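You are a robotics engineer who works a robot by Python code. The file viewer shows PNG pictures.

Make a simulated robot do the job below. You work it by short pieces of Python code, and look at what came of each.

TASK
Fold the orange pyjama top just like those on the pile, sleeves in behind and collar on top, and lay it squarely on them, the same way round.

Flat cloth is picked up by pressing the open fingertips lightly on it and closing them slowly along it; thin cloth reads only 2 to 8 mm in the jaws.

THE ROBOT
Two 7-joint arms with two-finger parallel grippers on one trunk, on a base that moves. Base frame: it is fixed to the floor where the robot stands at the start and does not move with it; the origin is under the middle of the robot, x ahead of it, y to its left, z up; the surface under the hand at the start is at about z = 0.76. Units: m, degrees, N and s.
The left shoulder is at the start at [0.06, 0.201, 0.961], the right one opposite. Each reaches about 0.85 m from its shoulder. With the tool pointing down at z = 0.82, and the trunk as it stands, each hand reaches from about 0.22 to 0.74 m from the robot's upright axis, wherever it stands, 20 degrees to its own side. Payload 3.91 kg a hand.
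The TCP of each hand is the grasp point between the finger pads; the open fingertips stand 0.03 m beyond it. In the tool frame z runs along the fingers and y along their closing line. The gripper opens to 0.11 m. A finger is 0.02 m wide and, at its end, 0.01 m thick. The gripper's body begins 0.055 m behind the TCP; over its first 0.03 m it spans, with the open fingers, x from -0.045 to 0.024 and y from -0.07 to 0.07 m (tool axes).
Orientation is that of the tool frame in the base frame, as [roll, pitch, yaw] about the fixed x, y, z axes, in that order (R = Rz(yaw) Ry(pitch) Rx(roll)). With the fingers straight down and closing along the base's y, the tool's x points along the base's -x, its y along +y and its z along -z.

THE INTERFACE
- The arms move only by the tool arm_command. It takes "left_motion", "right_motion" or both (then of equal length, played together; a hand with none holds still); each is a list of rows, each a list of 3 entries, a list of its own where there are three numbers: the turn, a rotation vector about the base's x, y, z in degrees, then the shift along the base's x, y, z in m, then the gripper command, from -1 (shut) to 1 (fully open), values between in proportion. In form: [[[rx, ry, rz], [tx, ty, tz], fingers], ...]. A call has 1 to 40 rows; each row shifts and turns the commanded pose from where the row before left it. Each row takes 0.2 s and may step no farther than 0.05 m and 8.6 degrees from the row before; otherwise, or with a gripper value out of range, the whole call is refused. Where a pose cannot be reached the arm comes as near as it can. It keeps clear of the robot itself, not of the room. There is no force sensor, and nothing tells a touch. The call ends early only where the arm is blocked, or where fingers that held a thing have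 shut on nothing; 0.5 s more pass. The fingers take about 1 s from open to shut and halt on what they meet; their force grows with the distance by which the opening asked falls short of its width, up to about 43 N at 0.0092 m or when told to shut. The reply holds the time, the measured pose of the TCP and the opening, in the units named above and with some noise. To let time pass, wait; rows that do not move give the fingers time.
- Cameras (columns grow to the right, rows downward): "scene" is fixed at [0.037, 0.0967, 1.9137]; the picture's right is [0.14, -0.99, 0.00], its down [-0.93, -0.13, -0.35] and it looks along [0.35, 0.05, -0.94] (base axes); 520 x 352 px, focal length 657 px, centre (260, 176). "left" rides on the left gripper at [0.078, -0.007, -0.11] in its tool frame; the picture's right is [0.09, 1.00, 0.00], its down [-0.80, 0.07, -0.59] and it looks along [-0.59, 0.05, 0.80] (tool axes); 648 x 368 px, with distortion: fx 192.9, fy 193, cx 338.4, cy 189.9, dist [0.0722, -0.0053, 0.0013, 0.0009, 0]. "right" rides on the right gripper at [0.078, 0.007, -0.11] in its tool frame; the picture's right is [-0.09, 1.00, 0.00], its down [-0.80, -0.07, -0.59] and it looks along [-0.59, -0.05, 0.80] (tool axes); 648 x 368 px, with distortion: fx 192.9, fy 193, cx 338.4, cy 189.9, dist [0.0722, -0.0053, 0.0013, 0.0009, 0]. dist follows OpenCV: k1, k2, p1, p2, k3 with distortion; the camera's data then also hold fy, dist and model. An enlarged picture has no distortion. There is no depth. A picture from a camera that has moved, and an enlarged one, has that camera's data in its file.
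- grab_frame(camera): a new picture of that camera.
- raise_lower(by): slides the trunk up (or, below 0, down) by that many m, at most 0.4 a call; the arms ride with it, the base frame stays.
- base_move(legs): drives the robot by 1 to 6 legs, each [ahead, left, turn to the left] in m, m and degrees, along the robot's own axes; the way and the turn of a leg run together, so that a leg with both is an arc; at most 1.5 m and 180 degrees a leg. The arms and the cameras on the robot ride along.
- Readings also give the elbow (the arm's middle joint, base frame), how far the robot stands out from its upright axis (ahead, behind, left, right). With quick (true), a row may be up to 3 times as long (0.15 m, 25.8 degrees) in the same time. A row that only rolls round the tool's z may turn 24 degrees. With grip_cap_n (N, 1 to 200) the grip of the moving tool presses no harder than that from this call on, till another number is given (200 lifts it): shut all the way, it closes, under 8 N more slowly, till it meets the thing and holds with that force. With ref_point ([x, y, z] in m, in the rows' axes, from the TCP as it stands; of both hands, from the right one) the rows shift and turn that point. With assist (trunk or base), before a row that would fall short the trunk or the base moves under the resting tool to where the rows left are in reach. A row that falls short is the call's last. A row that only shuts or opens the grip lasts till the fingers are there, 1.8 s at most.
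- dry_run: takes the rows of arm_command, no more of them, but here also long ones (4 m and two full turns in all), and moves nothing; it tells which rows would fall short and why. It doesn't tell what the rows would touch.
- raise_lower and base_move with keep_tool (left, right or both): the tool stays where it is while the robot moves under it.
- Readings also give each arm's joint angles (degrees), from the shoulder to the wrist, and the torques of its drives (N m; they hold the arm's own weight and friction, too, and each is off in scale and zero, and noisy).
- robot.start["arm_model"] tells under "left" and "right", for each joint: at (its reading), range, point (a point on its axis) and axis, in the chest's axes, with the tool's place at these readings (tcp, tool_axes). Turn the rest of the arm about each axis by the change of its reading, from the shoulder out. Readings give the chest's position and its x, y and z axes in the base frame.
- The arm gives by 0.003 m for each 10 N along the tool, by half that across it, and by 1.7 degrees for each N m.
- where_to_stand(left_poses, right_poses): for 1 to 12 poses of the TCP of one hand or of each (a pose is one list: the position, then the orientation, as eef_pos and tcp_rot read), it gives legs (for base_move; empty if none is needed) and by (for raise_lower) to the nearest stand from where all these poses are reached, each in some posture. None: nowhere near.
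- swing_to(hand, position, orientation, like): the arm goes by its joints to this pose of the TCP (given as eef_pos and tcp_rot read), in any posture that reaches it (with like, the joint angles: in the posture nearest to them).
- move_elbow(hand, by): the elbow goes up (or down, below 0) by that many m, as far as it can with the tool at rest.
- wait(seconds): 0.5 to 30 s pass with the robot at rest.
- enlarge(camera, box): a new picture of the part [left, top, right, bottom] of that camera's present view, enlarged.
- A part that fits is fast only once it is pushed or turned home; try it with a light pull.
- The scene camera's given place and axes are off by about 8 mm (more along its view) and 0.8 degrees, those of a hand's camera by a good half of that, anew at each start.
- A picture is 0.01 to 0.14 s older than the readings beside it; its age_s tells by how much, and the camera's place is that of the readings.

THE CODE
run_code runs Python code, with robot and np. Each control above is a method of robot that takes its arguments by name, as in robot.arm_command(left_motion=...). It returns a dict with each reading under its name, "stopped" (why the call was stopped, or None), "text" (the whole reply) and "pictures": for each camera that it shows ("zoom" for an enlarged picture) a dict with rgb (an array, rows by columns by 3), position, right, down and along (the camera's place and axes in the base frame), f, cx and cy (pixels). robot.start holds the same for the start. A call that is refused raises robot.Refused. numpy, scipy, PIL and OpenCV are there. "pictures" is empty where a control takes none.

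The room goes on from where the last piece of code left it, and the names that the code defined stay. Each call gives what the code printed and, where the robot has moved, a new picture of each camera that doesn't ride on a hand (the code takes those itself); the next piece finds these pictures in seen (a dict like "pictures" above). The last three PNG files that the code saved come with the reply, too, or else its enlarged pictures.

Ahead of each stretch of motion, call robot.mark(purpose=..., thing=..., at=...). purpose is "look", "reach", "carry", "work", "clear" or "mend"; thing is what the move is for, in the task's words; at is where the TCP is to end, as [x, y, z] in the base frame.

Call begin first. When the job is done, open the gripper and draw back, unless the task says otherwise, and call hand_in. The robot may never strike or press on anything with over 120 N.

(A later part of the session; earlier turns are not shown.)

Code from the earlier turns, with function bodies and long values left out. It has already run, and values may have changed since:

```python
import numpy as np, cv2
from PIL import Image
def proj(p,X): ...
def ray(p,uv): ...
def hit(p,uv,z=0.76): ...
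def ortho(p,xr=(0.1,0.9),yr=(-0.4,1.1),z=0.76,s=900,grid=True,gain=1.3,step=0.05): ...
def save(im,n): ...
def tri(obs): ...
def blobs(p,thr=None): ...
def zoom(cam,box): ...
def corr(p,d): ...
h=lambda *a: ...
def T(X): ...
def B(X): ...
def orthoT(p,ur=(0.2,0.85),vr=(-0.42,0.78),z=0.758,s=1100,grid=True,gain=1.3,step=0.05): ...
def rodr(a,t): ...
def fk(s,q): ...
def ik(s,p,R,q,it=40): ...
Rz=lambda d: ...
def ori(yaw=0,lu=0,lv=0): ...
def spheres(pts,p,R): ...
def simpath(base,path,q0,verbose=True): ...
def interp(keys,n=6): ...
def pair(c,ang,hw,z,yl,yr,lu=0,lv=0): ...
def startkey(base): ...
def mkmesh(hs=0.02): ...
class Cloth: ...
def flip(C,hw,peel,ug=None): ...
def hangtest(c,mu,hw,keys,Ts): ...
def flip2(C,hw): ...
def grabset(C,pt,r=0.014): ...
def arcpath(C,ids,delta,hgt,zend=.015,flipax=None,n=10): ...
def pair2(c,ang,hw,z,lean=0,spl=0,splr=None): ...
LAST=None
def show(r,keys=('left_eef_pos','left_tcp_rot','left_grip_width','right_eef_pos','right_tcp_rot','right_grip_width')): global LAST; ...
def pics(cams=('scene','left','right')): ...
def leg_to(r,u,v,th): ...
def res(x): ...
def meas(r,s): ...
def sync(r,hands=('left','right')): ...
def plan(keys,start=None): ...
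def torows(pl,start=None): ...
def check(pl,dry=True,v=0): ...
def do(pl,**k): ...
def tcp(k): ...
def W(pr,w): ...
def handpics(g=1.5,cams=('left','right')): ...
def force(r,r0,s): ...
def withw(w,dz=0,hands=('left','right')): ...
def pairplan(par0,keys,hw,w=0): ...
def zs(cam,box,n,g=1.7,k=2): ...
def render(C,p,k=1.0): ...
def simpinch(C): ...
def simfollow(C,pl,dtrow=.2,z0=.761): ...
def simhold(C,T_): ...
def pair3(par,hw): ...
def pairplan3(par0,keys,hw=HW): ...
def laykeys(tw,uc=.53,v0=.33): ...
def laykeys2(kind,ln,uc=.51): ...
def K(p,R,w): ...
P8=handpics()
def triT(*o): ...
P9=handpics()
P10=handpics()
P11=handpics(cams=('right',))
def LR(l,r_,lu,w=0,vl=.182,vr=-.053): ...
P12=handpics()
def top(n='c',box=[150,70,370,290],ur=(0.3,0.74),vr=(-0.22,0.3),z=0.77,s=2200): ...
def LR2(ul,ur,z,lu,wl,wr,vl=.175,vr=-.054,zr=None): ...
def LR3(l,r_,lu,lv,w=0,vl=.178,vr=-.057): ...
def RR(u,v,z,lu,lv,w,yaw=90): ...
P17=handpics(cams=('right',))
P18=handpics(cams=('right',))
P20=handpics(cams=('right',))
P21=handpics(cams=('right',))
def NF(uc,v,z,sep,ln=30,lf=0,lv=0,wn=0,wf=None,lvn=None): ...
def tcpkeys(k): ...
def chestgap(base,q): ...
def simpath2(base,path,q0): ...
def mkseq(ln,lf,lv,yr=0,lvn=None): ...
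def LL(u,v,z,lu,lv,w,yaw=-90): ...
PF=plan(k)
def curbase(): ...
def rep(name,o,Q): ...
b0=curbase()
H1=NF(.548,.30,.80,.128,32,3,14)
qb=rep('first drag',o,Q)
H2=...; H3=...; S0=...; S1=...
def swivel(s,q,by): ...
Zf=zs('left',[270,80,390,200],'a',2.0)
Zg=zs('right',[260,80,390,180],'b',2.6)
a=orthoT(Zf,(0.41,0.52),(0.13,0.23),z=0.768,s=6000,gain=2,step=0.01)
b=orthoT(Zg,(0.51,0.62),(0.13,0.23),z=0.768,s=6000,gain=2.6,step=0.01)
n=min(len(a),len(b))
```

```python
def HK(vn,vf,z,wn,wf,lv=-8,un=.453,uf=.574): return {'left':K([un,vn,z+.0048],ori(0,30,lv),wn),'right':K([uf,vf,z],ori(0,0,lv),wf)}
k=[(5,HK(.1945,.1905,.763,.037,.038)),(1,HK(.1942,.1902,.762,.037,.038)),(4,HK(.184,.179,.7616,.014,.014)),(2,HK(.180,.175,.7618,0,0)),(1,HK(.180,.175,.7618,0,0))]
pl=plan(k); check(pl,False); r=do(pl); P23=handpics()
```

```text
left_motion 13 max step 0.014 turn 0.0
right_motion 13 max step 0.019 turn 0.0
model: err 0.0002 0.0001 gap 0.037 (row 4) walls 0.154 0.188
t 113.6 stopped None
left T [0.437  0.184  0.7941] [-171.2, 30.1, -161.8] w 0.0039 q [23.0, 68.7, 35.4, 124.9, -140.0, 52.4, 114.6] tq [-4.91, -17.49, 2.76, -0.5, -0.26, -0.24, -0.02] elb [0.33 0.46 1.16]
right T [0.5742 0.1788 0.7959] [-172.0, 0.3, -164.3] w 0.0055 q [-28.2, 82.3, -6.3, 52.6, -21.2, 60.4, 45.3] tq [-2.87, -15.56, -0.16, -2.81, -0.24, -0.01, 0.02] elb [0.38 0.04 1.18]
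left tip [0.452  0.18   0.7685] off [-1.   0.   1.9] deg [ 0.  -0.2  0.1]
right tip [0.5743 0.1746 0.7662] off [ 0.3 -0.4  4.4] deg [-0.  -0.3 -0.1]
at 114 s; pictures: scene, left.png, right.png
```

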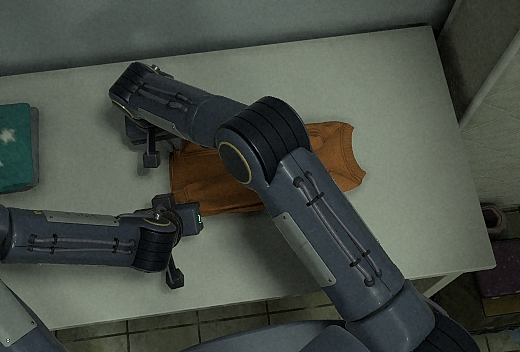

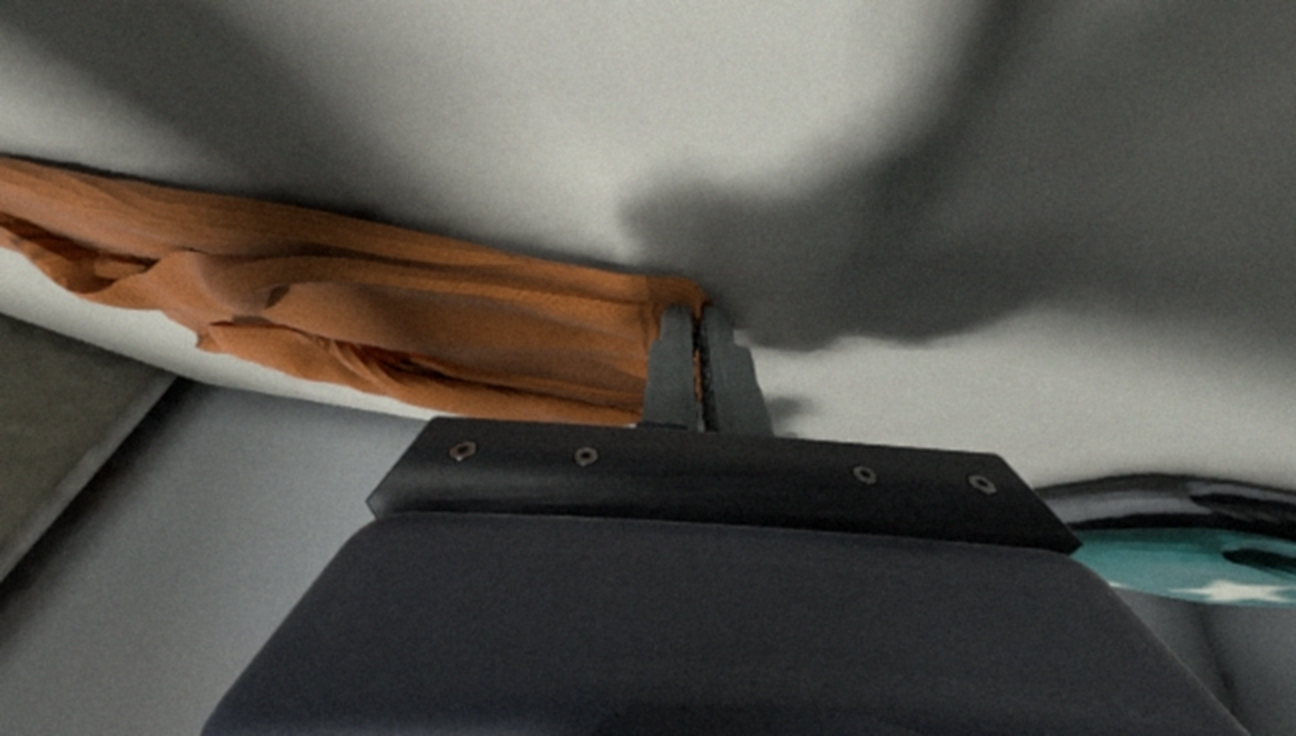

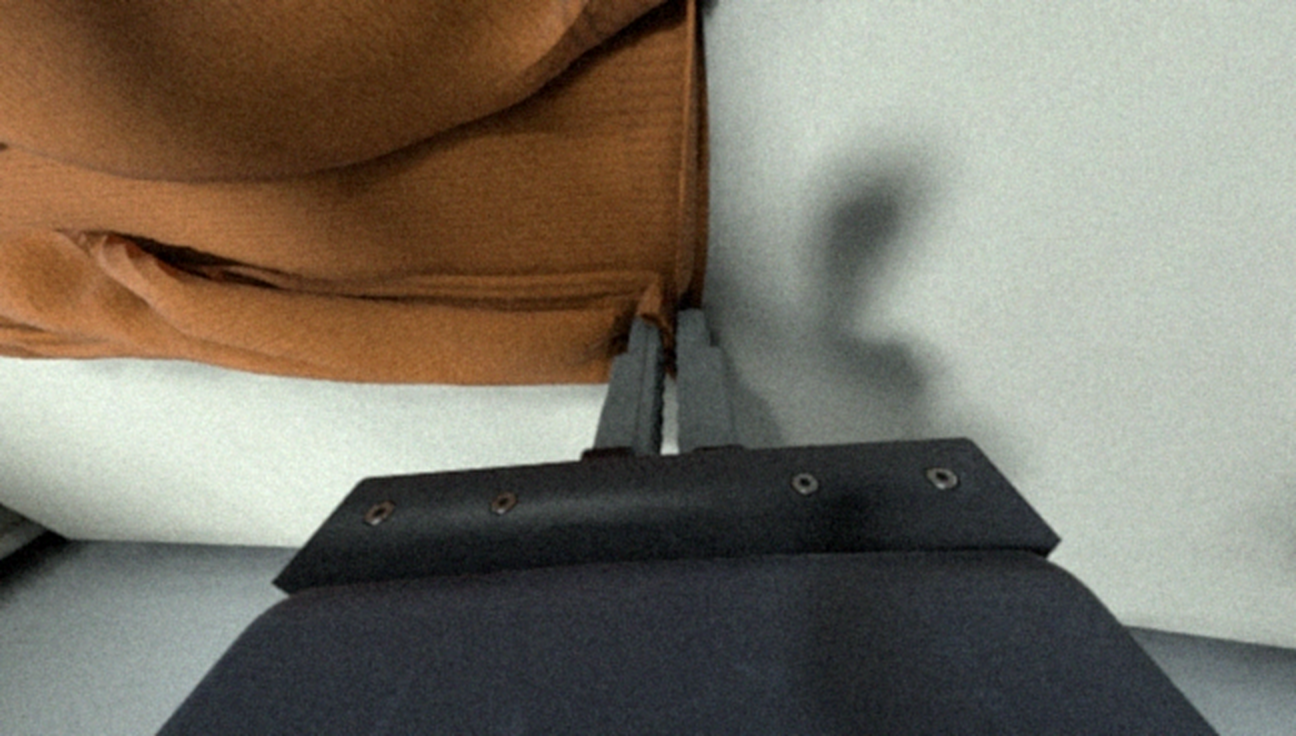

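```python
def HC(du,dv,z,lv,ln=31,lf=0,w=0,sp=0): return {'left':K([.453+du-sp,.180+dv,z+.003],ori(0,ln,lv),w),'right':K([.574+du+sp,.175+dv,z],ori(0,lf,lv),w)}
k=[(3,HC(.003,.012,.782,-4)),(9,HC(.036,.122,.795,14,32,3))]
pl=plan(k); check(pl,True)
robot.mark(purpose='carry',thing='orange pyjama top, hem end onto the pile',at=tcp(HC(.089,.407,.805,8)['left']))
r=do(pl); P24=handpics(); Zs=top(box=[60,70,370,290],vr=(-0.12,0.42))
```

```text
left_motion 12 max step 0.018 turn 2.0
right_motion 12 max step 0.018 turn 2.0
model: err 0.0002 0.0002 gap 0.034 (row 11) walls 0.130 0.202
every row is in reach
t 116.5 stopped None
left T [0.4721 0.295  0.823 ] [164.5, 31.7, -168.5] w 0.0038 q [20.7, 57.7, 28.9, 122.0, -129.6, 58.9, 103.4] tq [-5.52, -19.28, 2.59, -1.79, -0.69, 0.51, -0.01] elb [0.31 0.46 1.22]
right T [0.6078 0.288  0.8246] [165.7, 3.3, -164.7] w 0.0055 q [-26.1, 87.0, 3.9, 37.9, -14.1, 54.4, 39.1] tq [-5.88, -20.29, 1.26, -6.29, 0.17, -0.22, 0.1] elb [0.39 0.04 1.15]
left tip [0.4878 0.3019 0.7984] off [-1.2 -0.1  0.4] deg [-0.1 -0.1  0.1]
right tip [0.6095 0.2954 0.7956] off [-0.5 -1.6  0.6] deg [ 0.3 -0.3 -0.1]
at 117 s; pictures: scene, left.png, right.png, c.png
```

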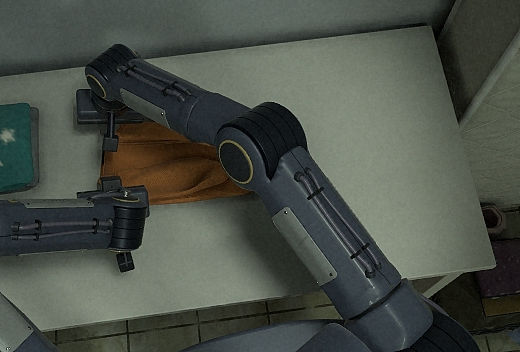

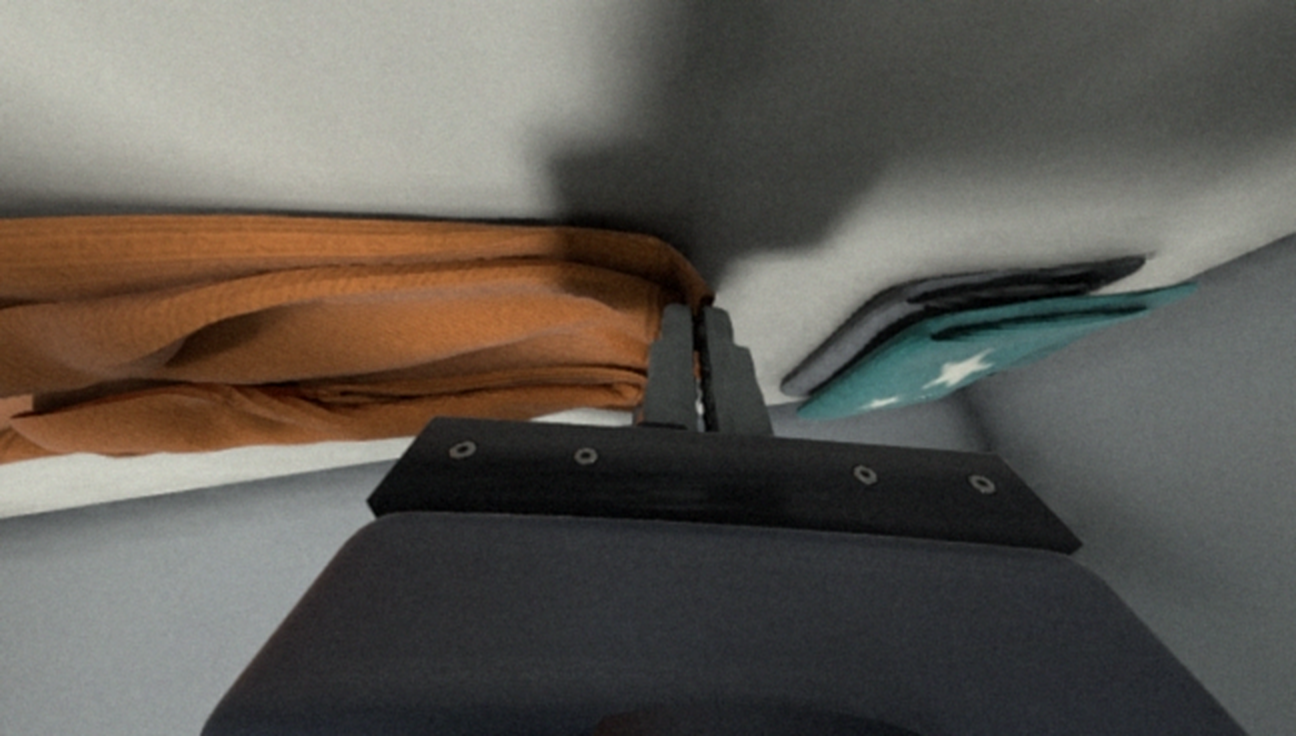

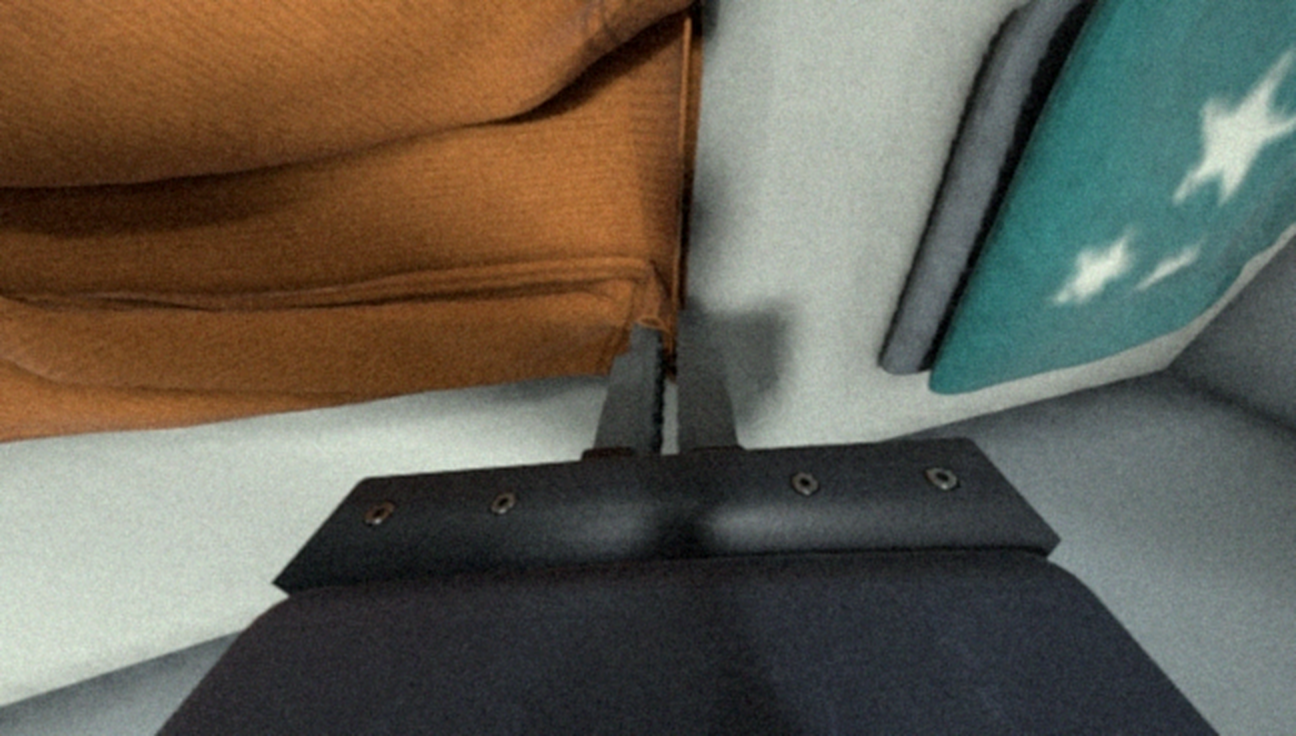

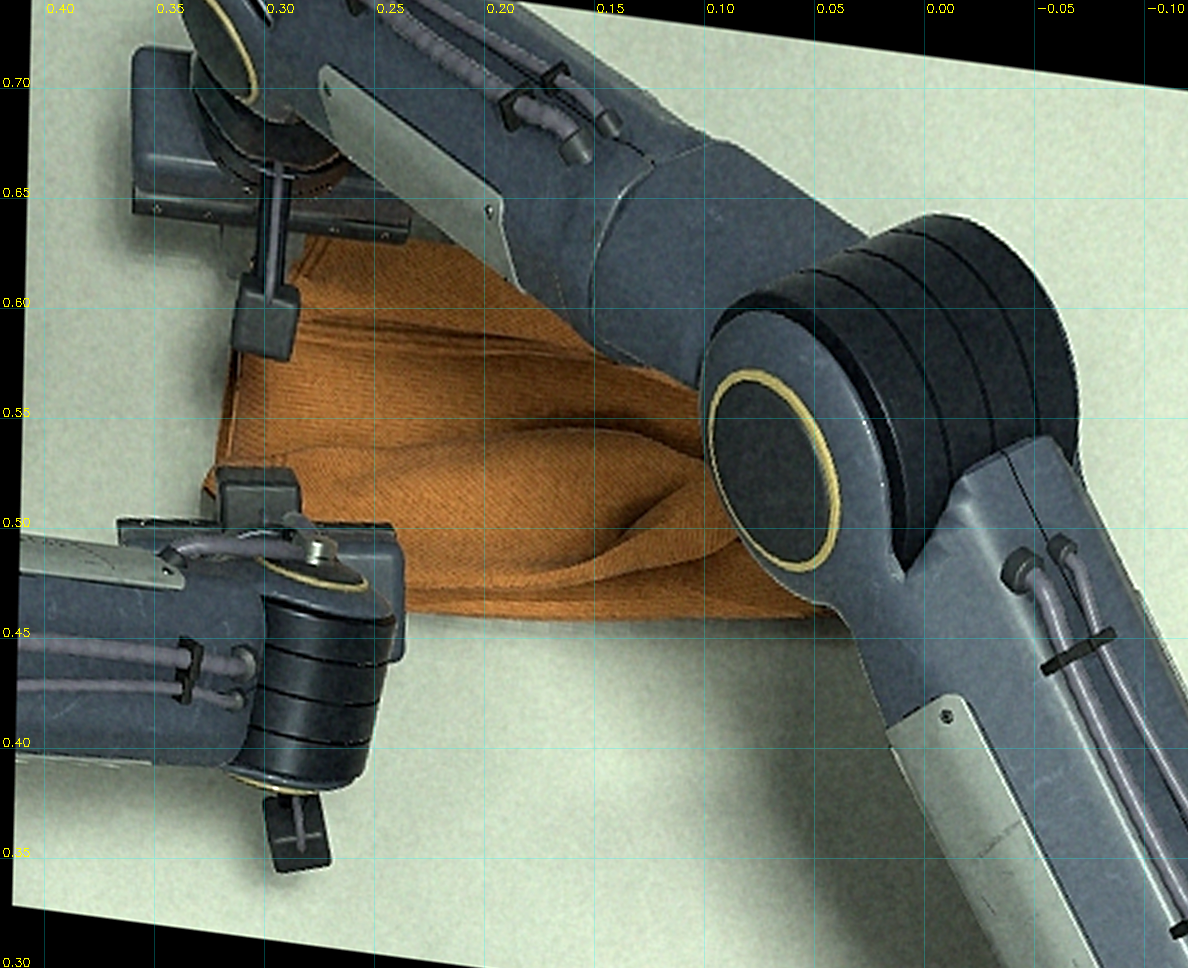

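```python
ims=[orthoT(p,(-0.7,0.6),(-0.6,0.9),z=0.0,s=400,gain=2,step=0.1) for p in (P12['left'],P9['left'],P10['left'],P21['scene'])]
for im in ims:
    for (u,v),col in (((.017,.069),(0,255,0)),((.05,.235),(255,0,0))): cv2.circle(im,(int((.9-v)*400),int((.6-u)*400)),int(.36*400),col,1)
save(np.vstack([np.hstack(ims[:2]),np.hstack(ims[2:])]),'a.png')
im=Image.fromarray(np.clip(P12['left']['rgb'][:250,:330]*2.6,0,255).astype(np.uint8)); im.resize((1320,1000),Image.LANCZOS).save('b.png')
```

```text
at 117 s; pictures: a.png, b.png
```

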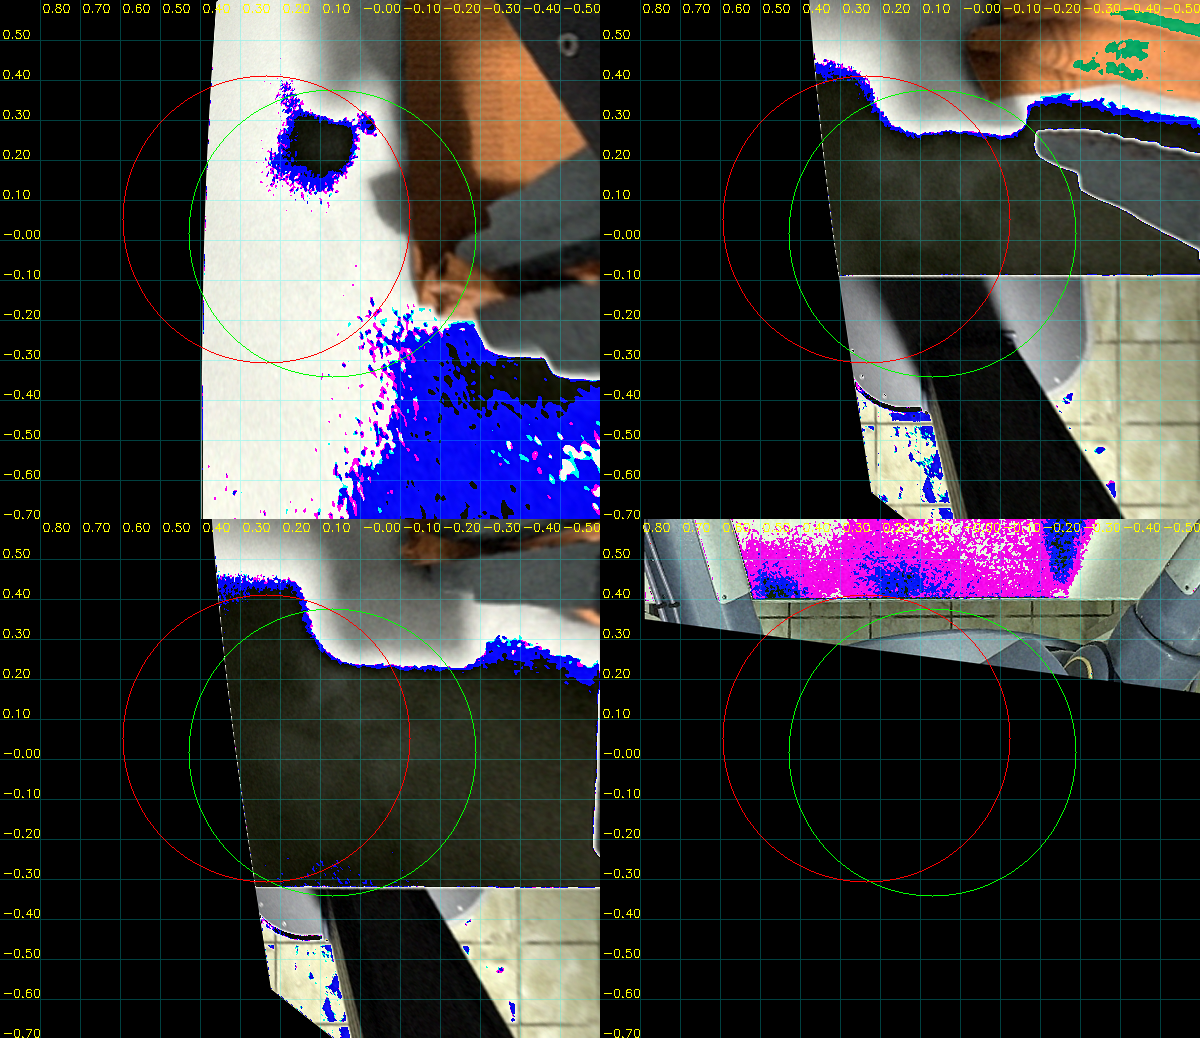

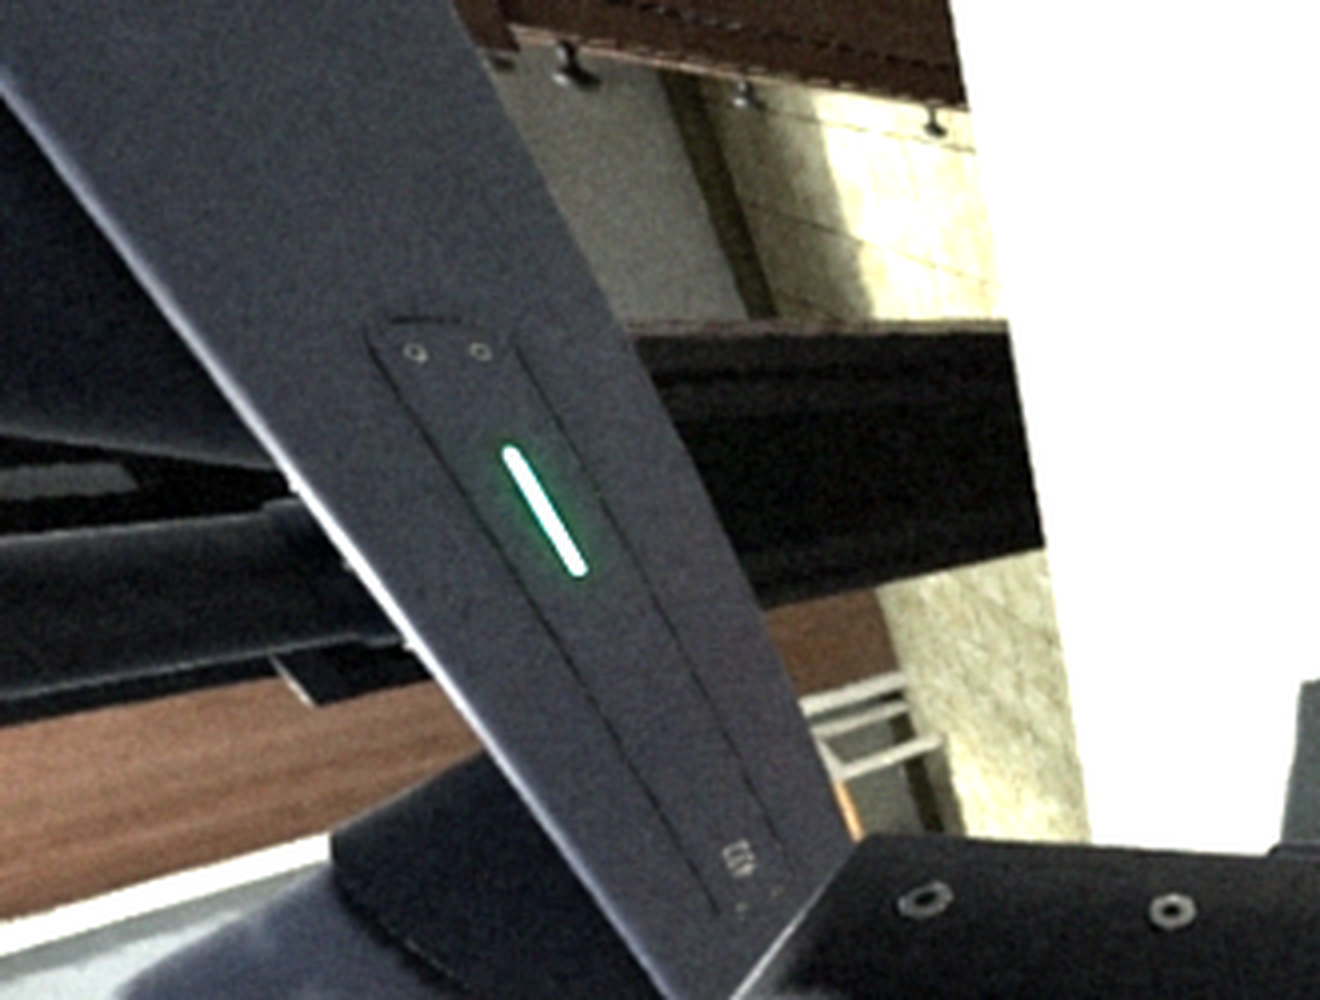

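```python
p=P12['left']; print(T(p['position']))
for n,uv in [('knob1',(572,62)),('knob2',(745,97)),('knob3',(933,125)),('edge top',(520,28)),('edge at table',(965,105)),('corner up',(950,2)),('corner up2',(460,2)),('skirt1',(700,75)),('skirt2',(775,315))]:
    d=T(ray(p,np.array(uv)/4)[0]); d/=np.hypot(d[0],d[1]); print(n,d.round(3),'floor',T(hit(p,np.array(uv)/4,0))[0].round(2))
```

```text
[0.53565366 0.25823632 0.89599554]
knob1 [-1.    -0.01  -0.214] floor [-3.66  0.22  0.  ]
knob2 [-1.    -0.014 -0.321] floor [-2.26  0.22  0.  ]
knob3 [-1.    -0.014 -0.477] floor [-1.34  0.23  0.  ]
edge top [-1.     0.004 -0.192] floor [-4.13  0.28  0.  ]
edge at table [-1.     0.005 -0.513] floor [-1.21  0.27  0.  ]
corner up [-0.997  0.076 -0.516] floor [-1.2   0.39  0.  ]
corner up2 [-1.     0.012 -0.166] floor [-4.86  0.32 -0.  ]
skirt1 [-1.    -0.005 -0.293] floor [-2.52  0.24  0.  ]
skirt2 [-0.986 -0.169 -0.283] floor [-2.58 -0.28  0.  ]
at 117 s; pictures: none, as the robot has not moved
```

```python
def gam(im,g=.55,k=1.25): return np.clip(255*k*(cv2.GaussianBlur(im,(0,0),.8)/255.)**g,0,255).astype(np.uint8)
L_=[P10['right'],P11['right'],P9['right'],P20['right']]
save(cv2.resize(np.vstack([np.hstack([gam(p['rgb'][:,330:]) for p in L_[:2]]),np.hstack([gam(p['rgb'][:,330:]) for p in L_[2:]])]),None,fx=2,fy=2,interpolation=cv2.INTER_CUBIC),'a.png')
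ims=[]
for p in L_:
    q=dict(p); q['rgb']=gam(p['rgb']); im=orthoT(q,(-1.4,0.3),(-0.3,1.2),z=0.0,s=350,gain=1.0,step=0.1)
    for (u,v),col in (((.017,.069),(0,255,0)),((.05,.235),(255,0,0))): cv2.circle(im,(int((1.2-v)*350),int((.3-u)*350)),int(.36*350),col,1)
    ims.append(im); print(T(p['position']).round(3))
save(np.vstack([np.hstack(ims[:2]),np.hstack(ims[2:])]),'b.png')
```

```text
[ 0.399 -0.198  0.966]
[ 0.382 -0.127  0.9  ]
[ 0.455 -0.139  0.937]
[ 0.597 -0.185  0.944]
at 117 s; pictures: a.png, b.png
```

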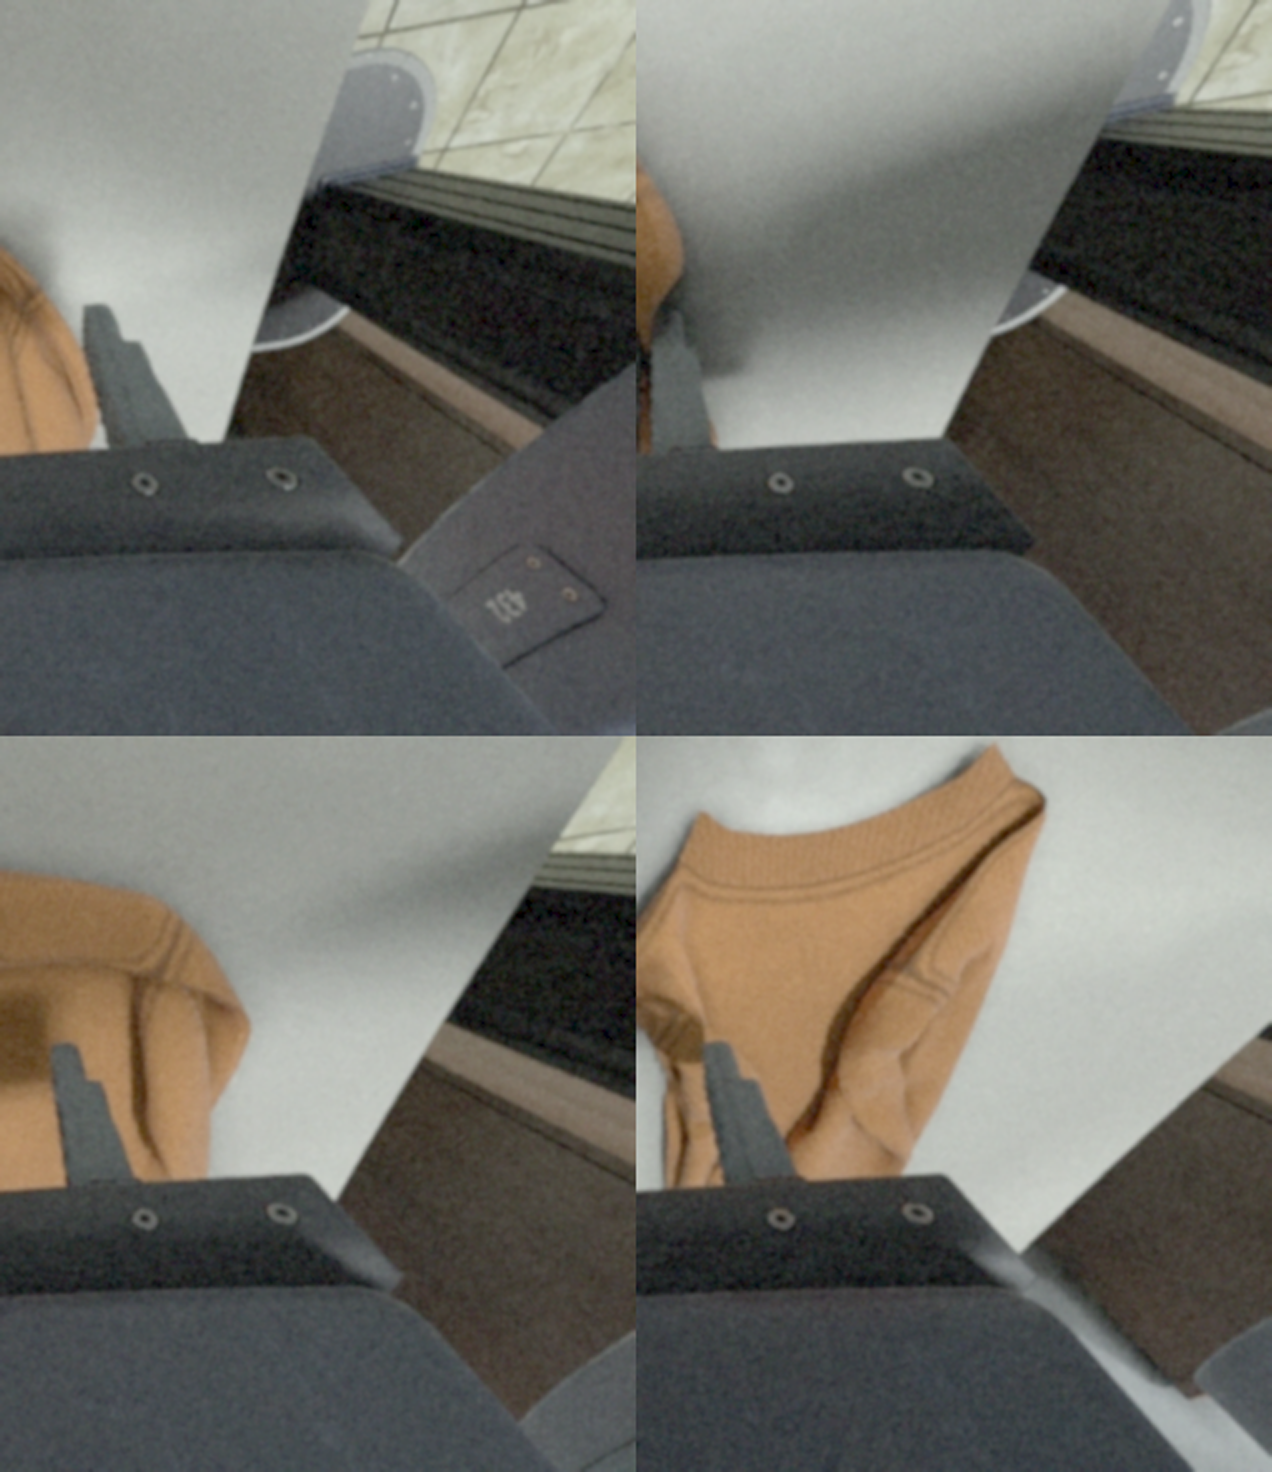

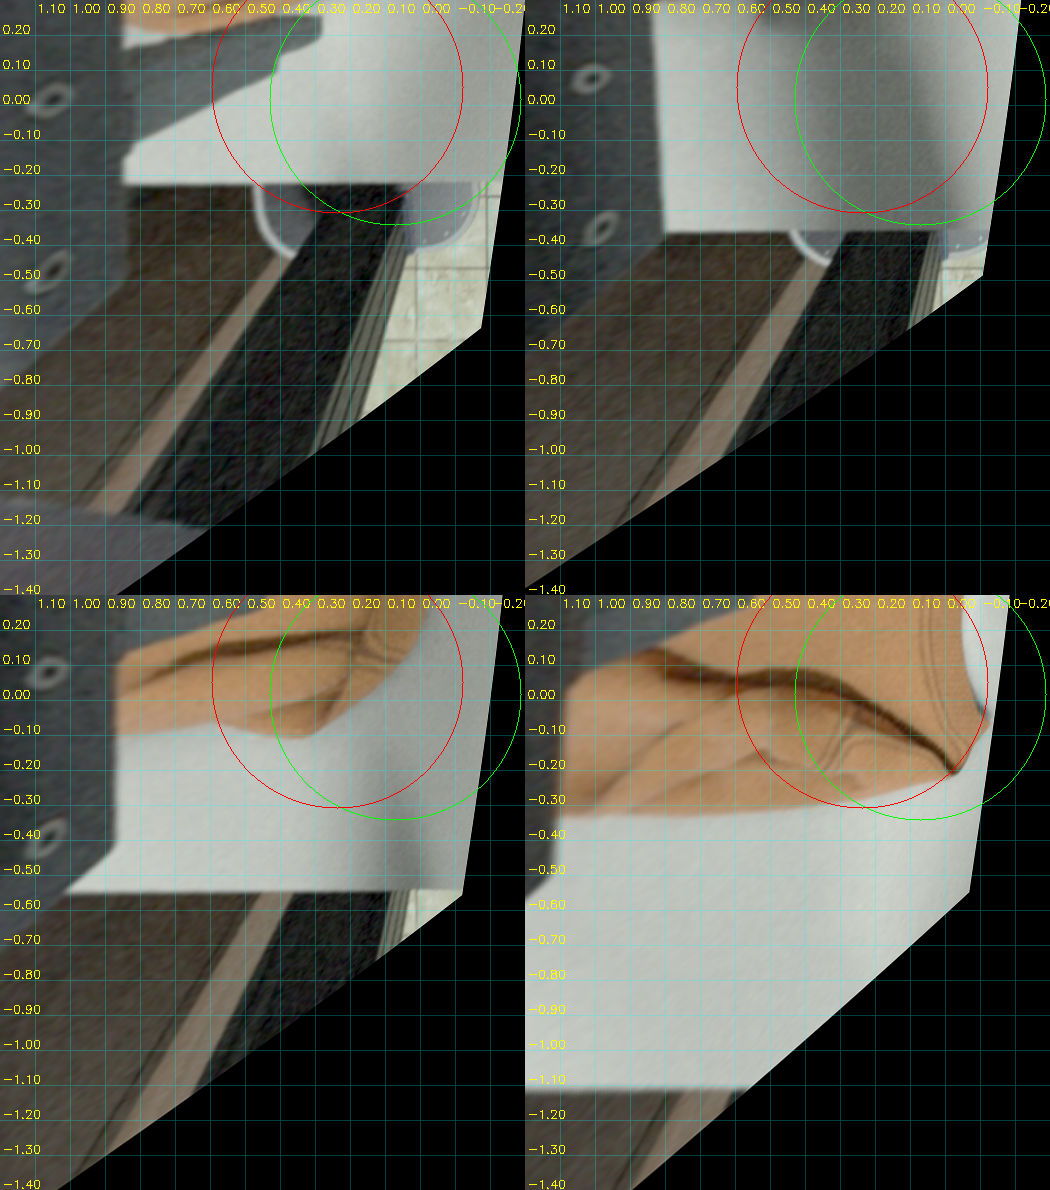

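```python
def pano(p,az=(100,200),el=(-1.3,0.1),W_=1300,H_=330):
    a=np.radians(np.linspace(az[0],az[1],W_))[None].repeat(H_,0); e=np.linspace(el[1],el[0],H_)[:,None].repeat(W_,1)
    X=p['position']+B(np.stack([np.cos(a),np.sin(a),e],-1)); uv=proj(p,X).astype(np.float32)
    im=cv2.remap(gam(p['rgb'],.5,1.3),uv[...,0],uv[...,1],cv2.INTER_CUBIC)
    for d in range(az[0],az[1],5):
        c=int((d-az[0])/(az[1]-az[0])*(W_-1)); cv2.line(im,(c,0),(c,12),(255,255,0),1); cv2.putText(im,str(d),(c+2,24),0,.4,(255,255,0),1)
    for e_ in np.arange(0,el[0],-.2):
        r_=int((el[1]-e_)/(el[1]-el[0])*(H_-1)); cv2.putText(im,'%.1f'%e_,(0,r_),0,.4,(255,255,0),1)
    cv2.putText(im,str(T(p['position']).round(3)),(900,H_-8),0,.5,(0,255,0),1); return im
save(np.vstack([pano(p) for p in (P10['right'],P11['right'],P20['right'])]),'a.png')
save(np.vstack([pano(p) for p in (P12['right'],P12['left'],P17['right'])]),'b.png')
save(np.vstack([pano(p) for p in (P9['left'],P8['left'],P18['right'])]),'c.png')
```

```text
at 117 s; pictures: a.png, b.png, c.png
```

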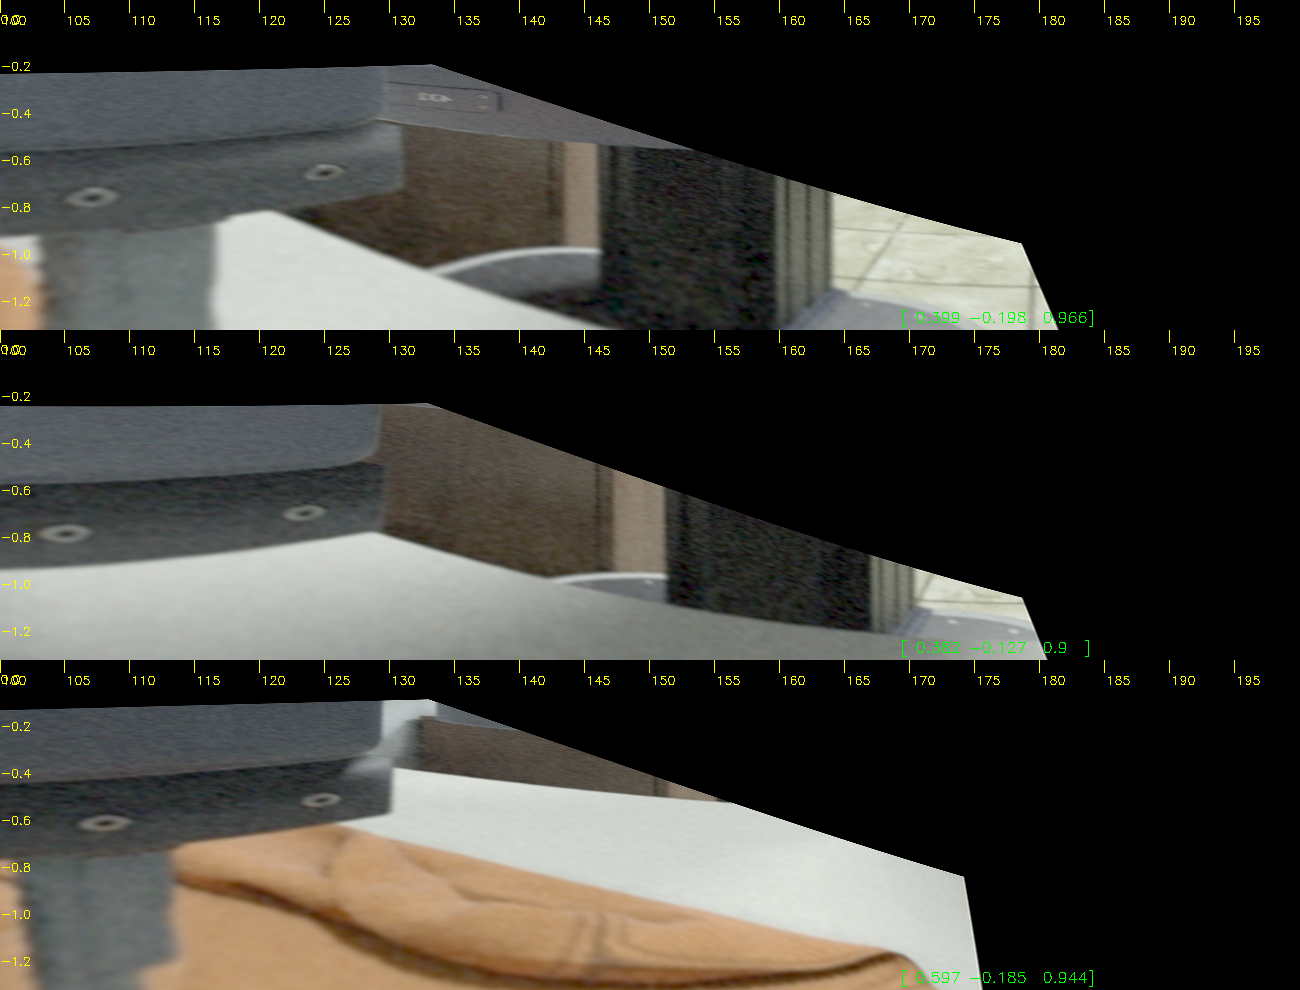

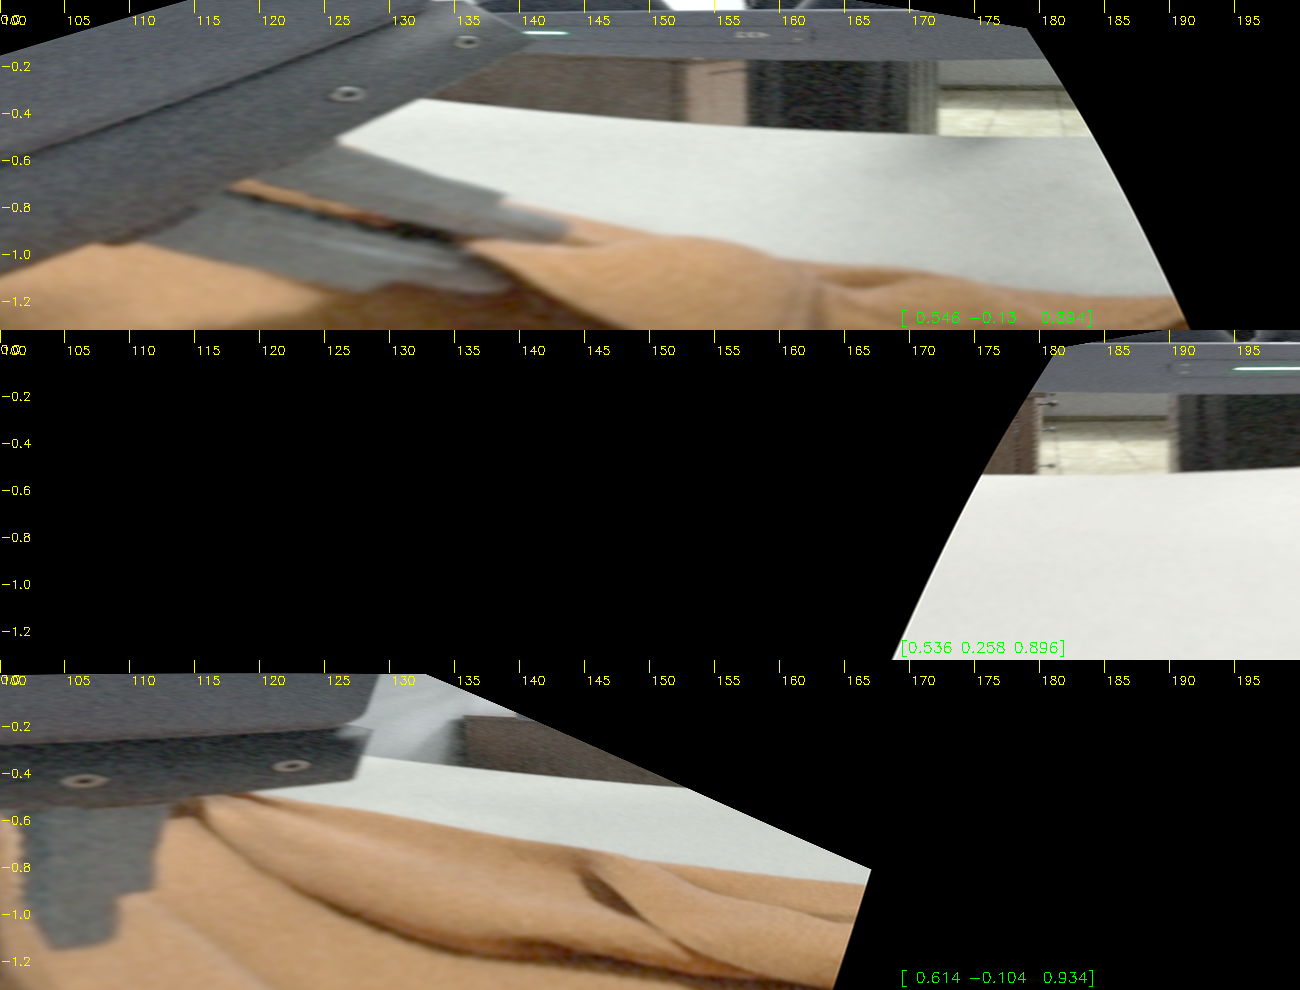

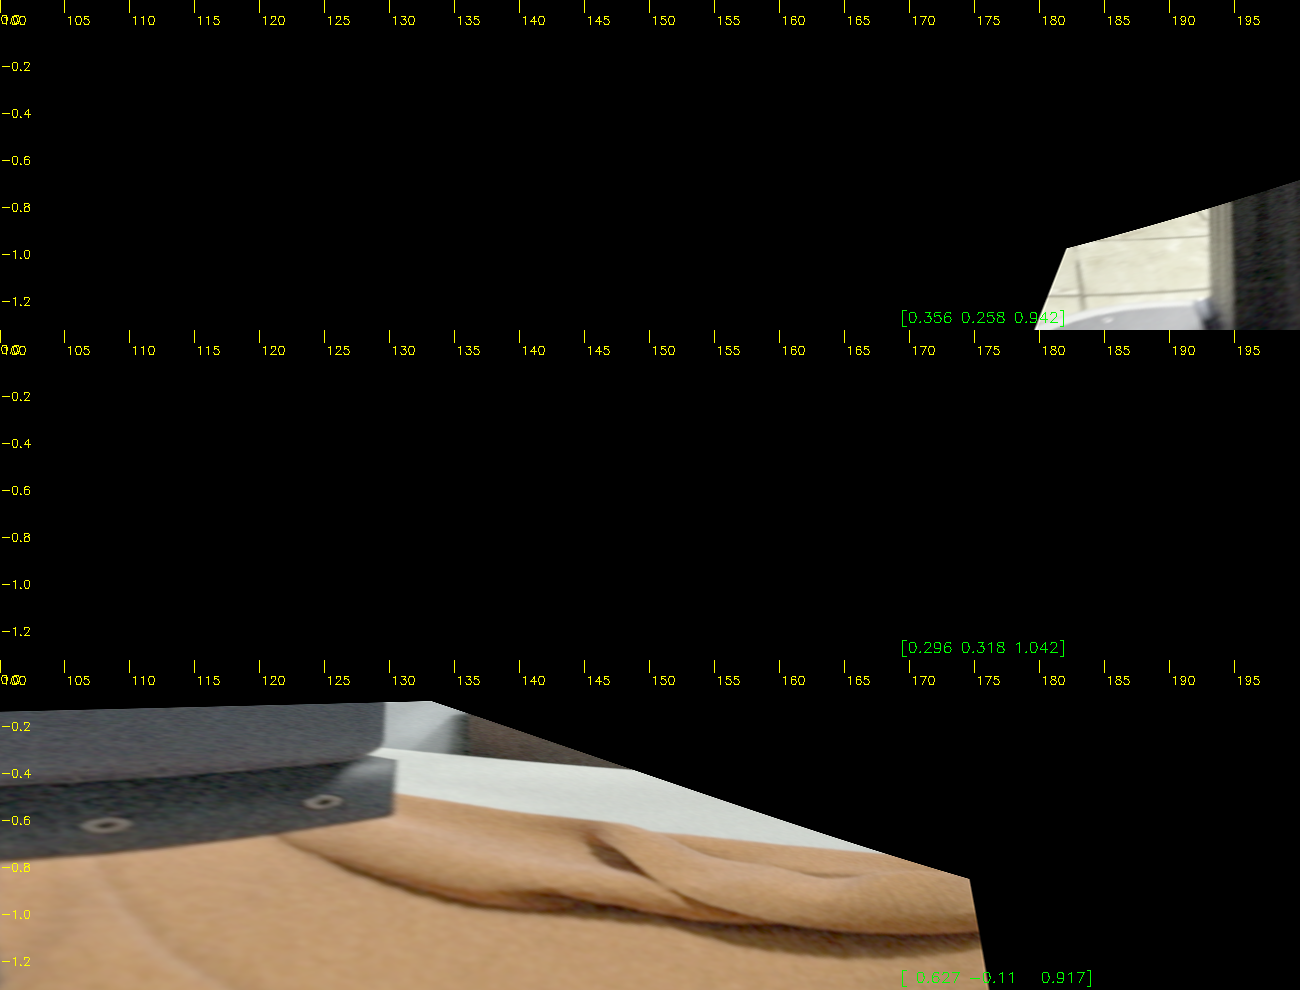

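```python
ims=[]
for p in (P10['right'],P9['left'],P8['left'],P10['left']):
    q=dict(p); q['rgb']=gam(p['rgb'],.6,1.3); im=orthoT(q,(-0.45,0.3),(-0.35,0.5),z=0.19,s=760,gain=1.0,step=0.05)
    cv2.circle(im,(int((.5-.069)*760),int((.3-.017)*760)),4,(255,0,0),-1); cv2.circle(im,(int((.5-.262)*760),int((.3+.222)*760)),4,(255,0,255),-1)
    ims.append(im)
save(np.vstack([np.hstack(ims[:2]),np.hstack(ims[2:])]),'b.png'); print(LAST['stands out'],curbase())
```

```text
[0.65, 0.29, 0.44, 0.29] [0.02199864 0.07296705 5.3        1.0812    ]
at 117 s; pictures: b.png
```

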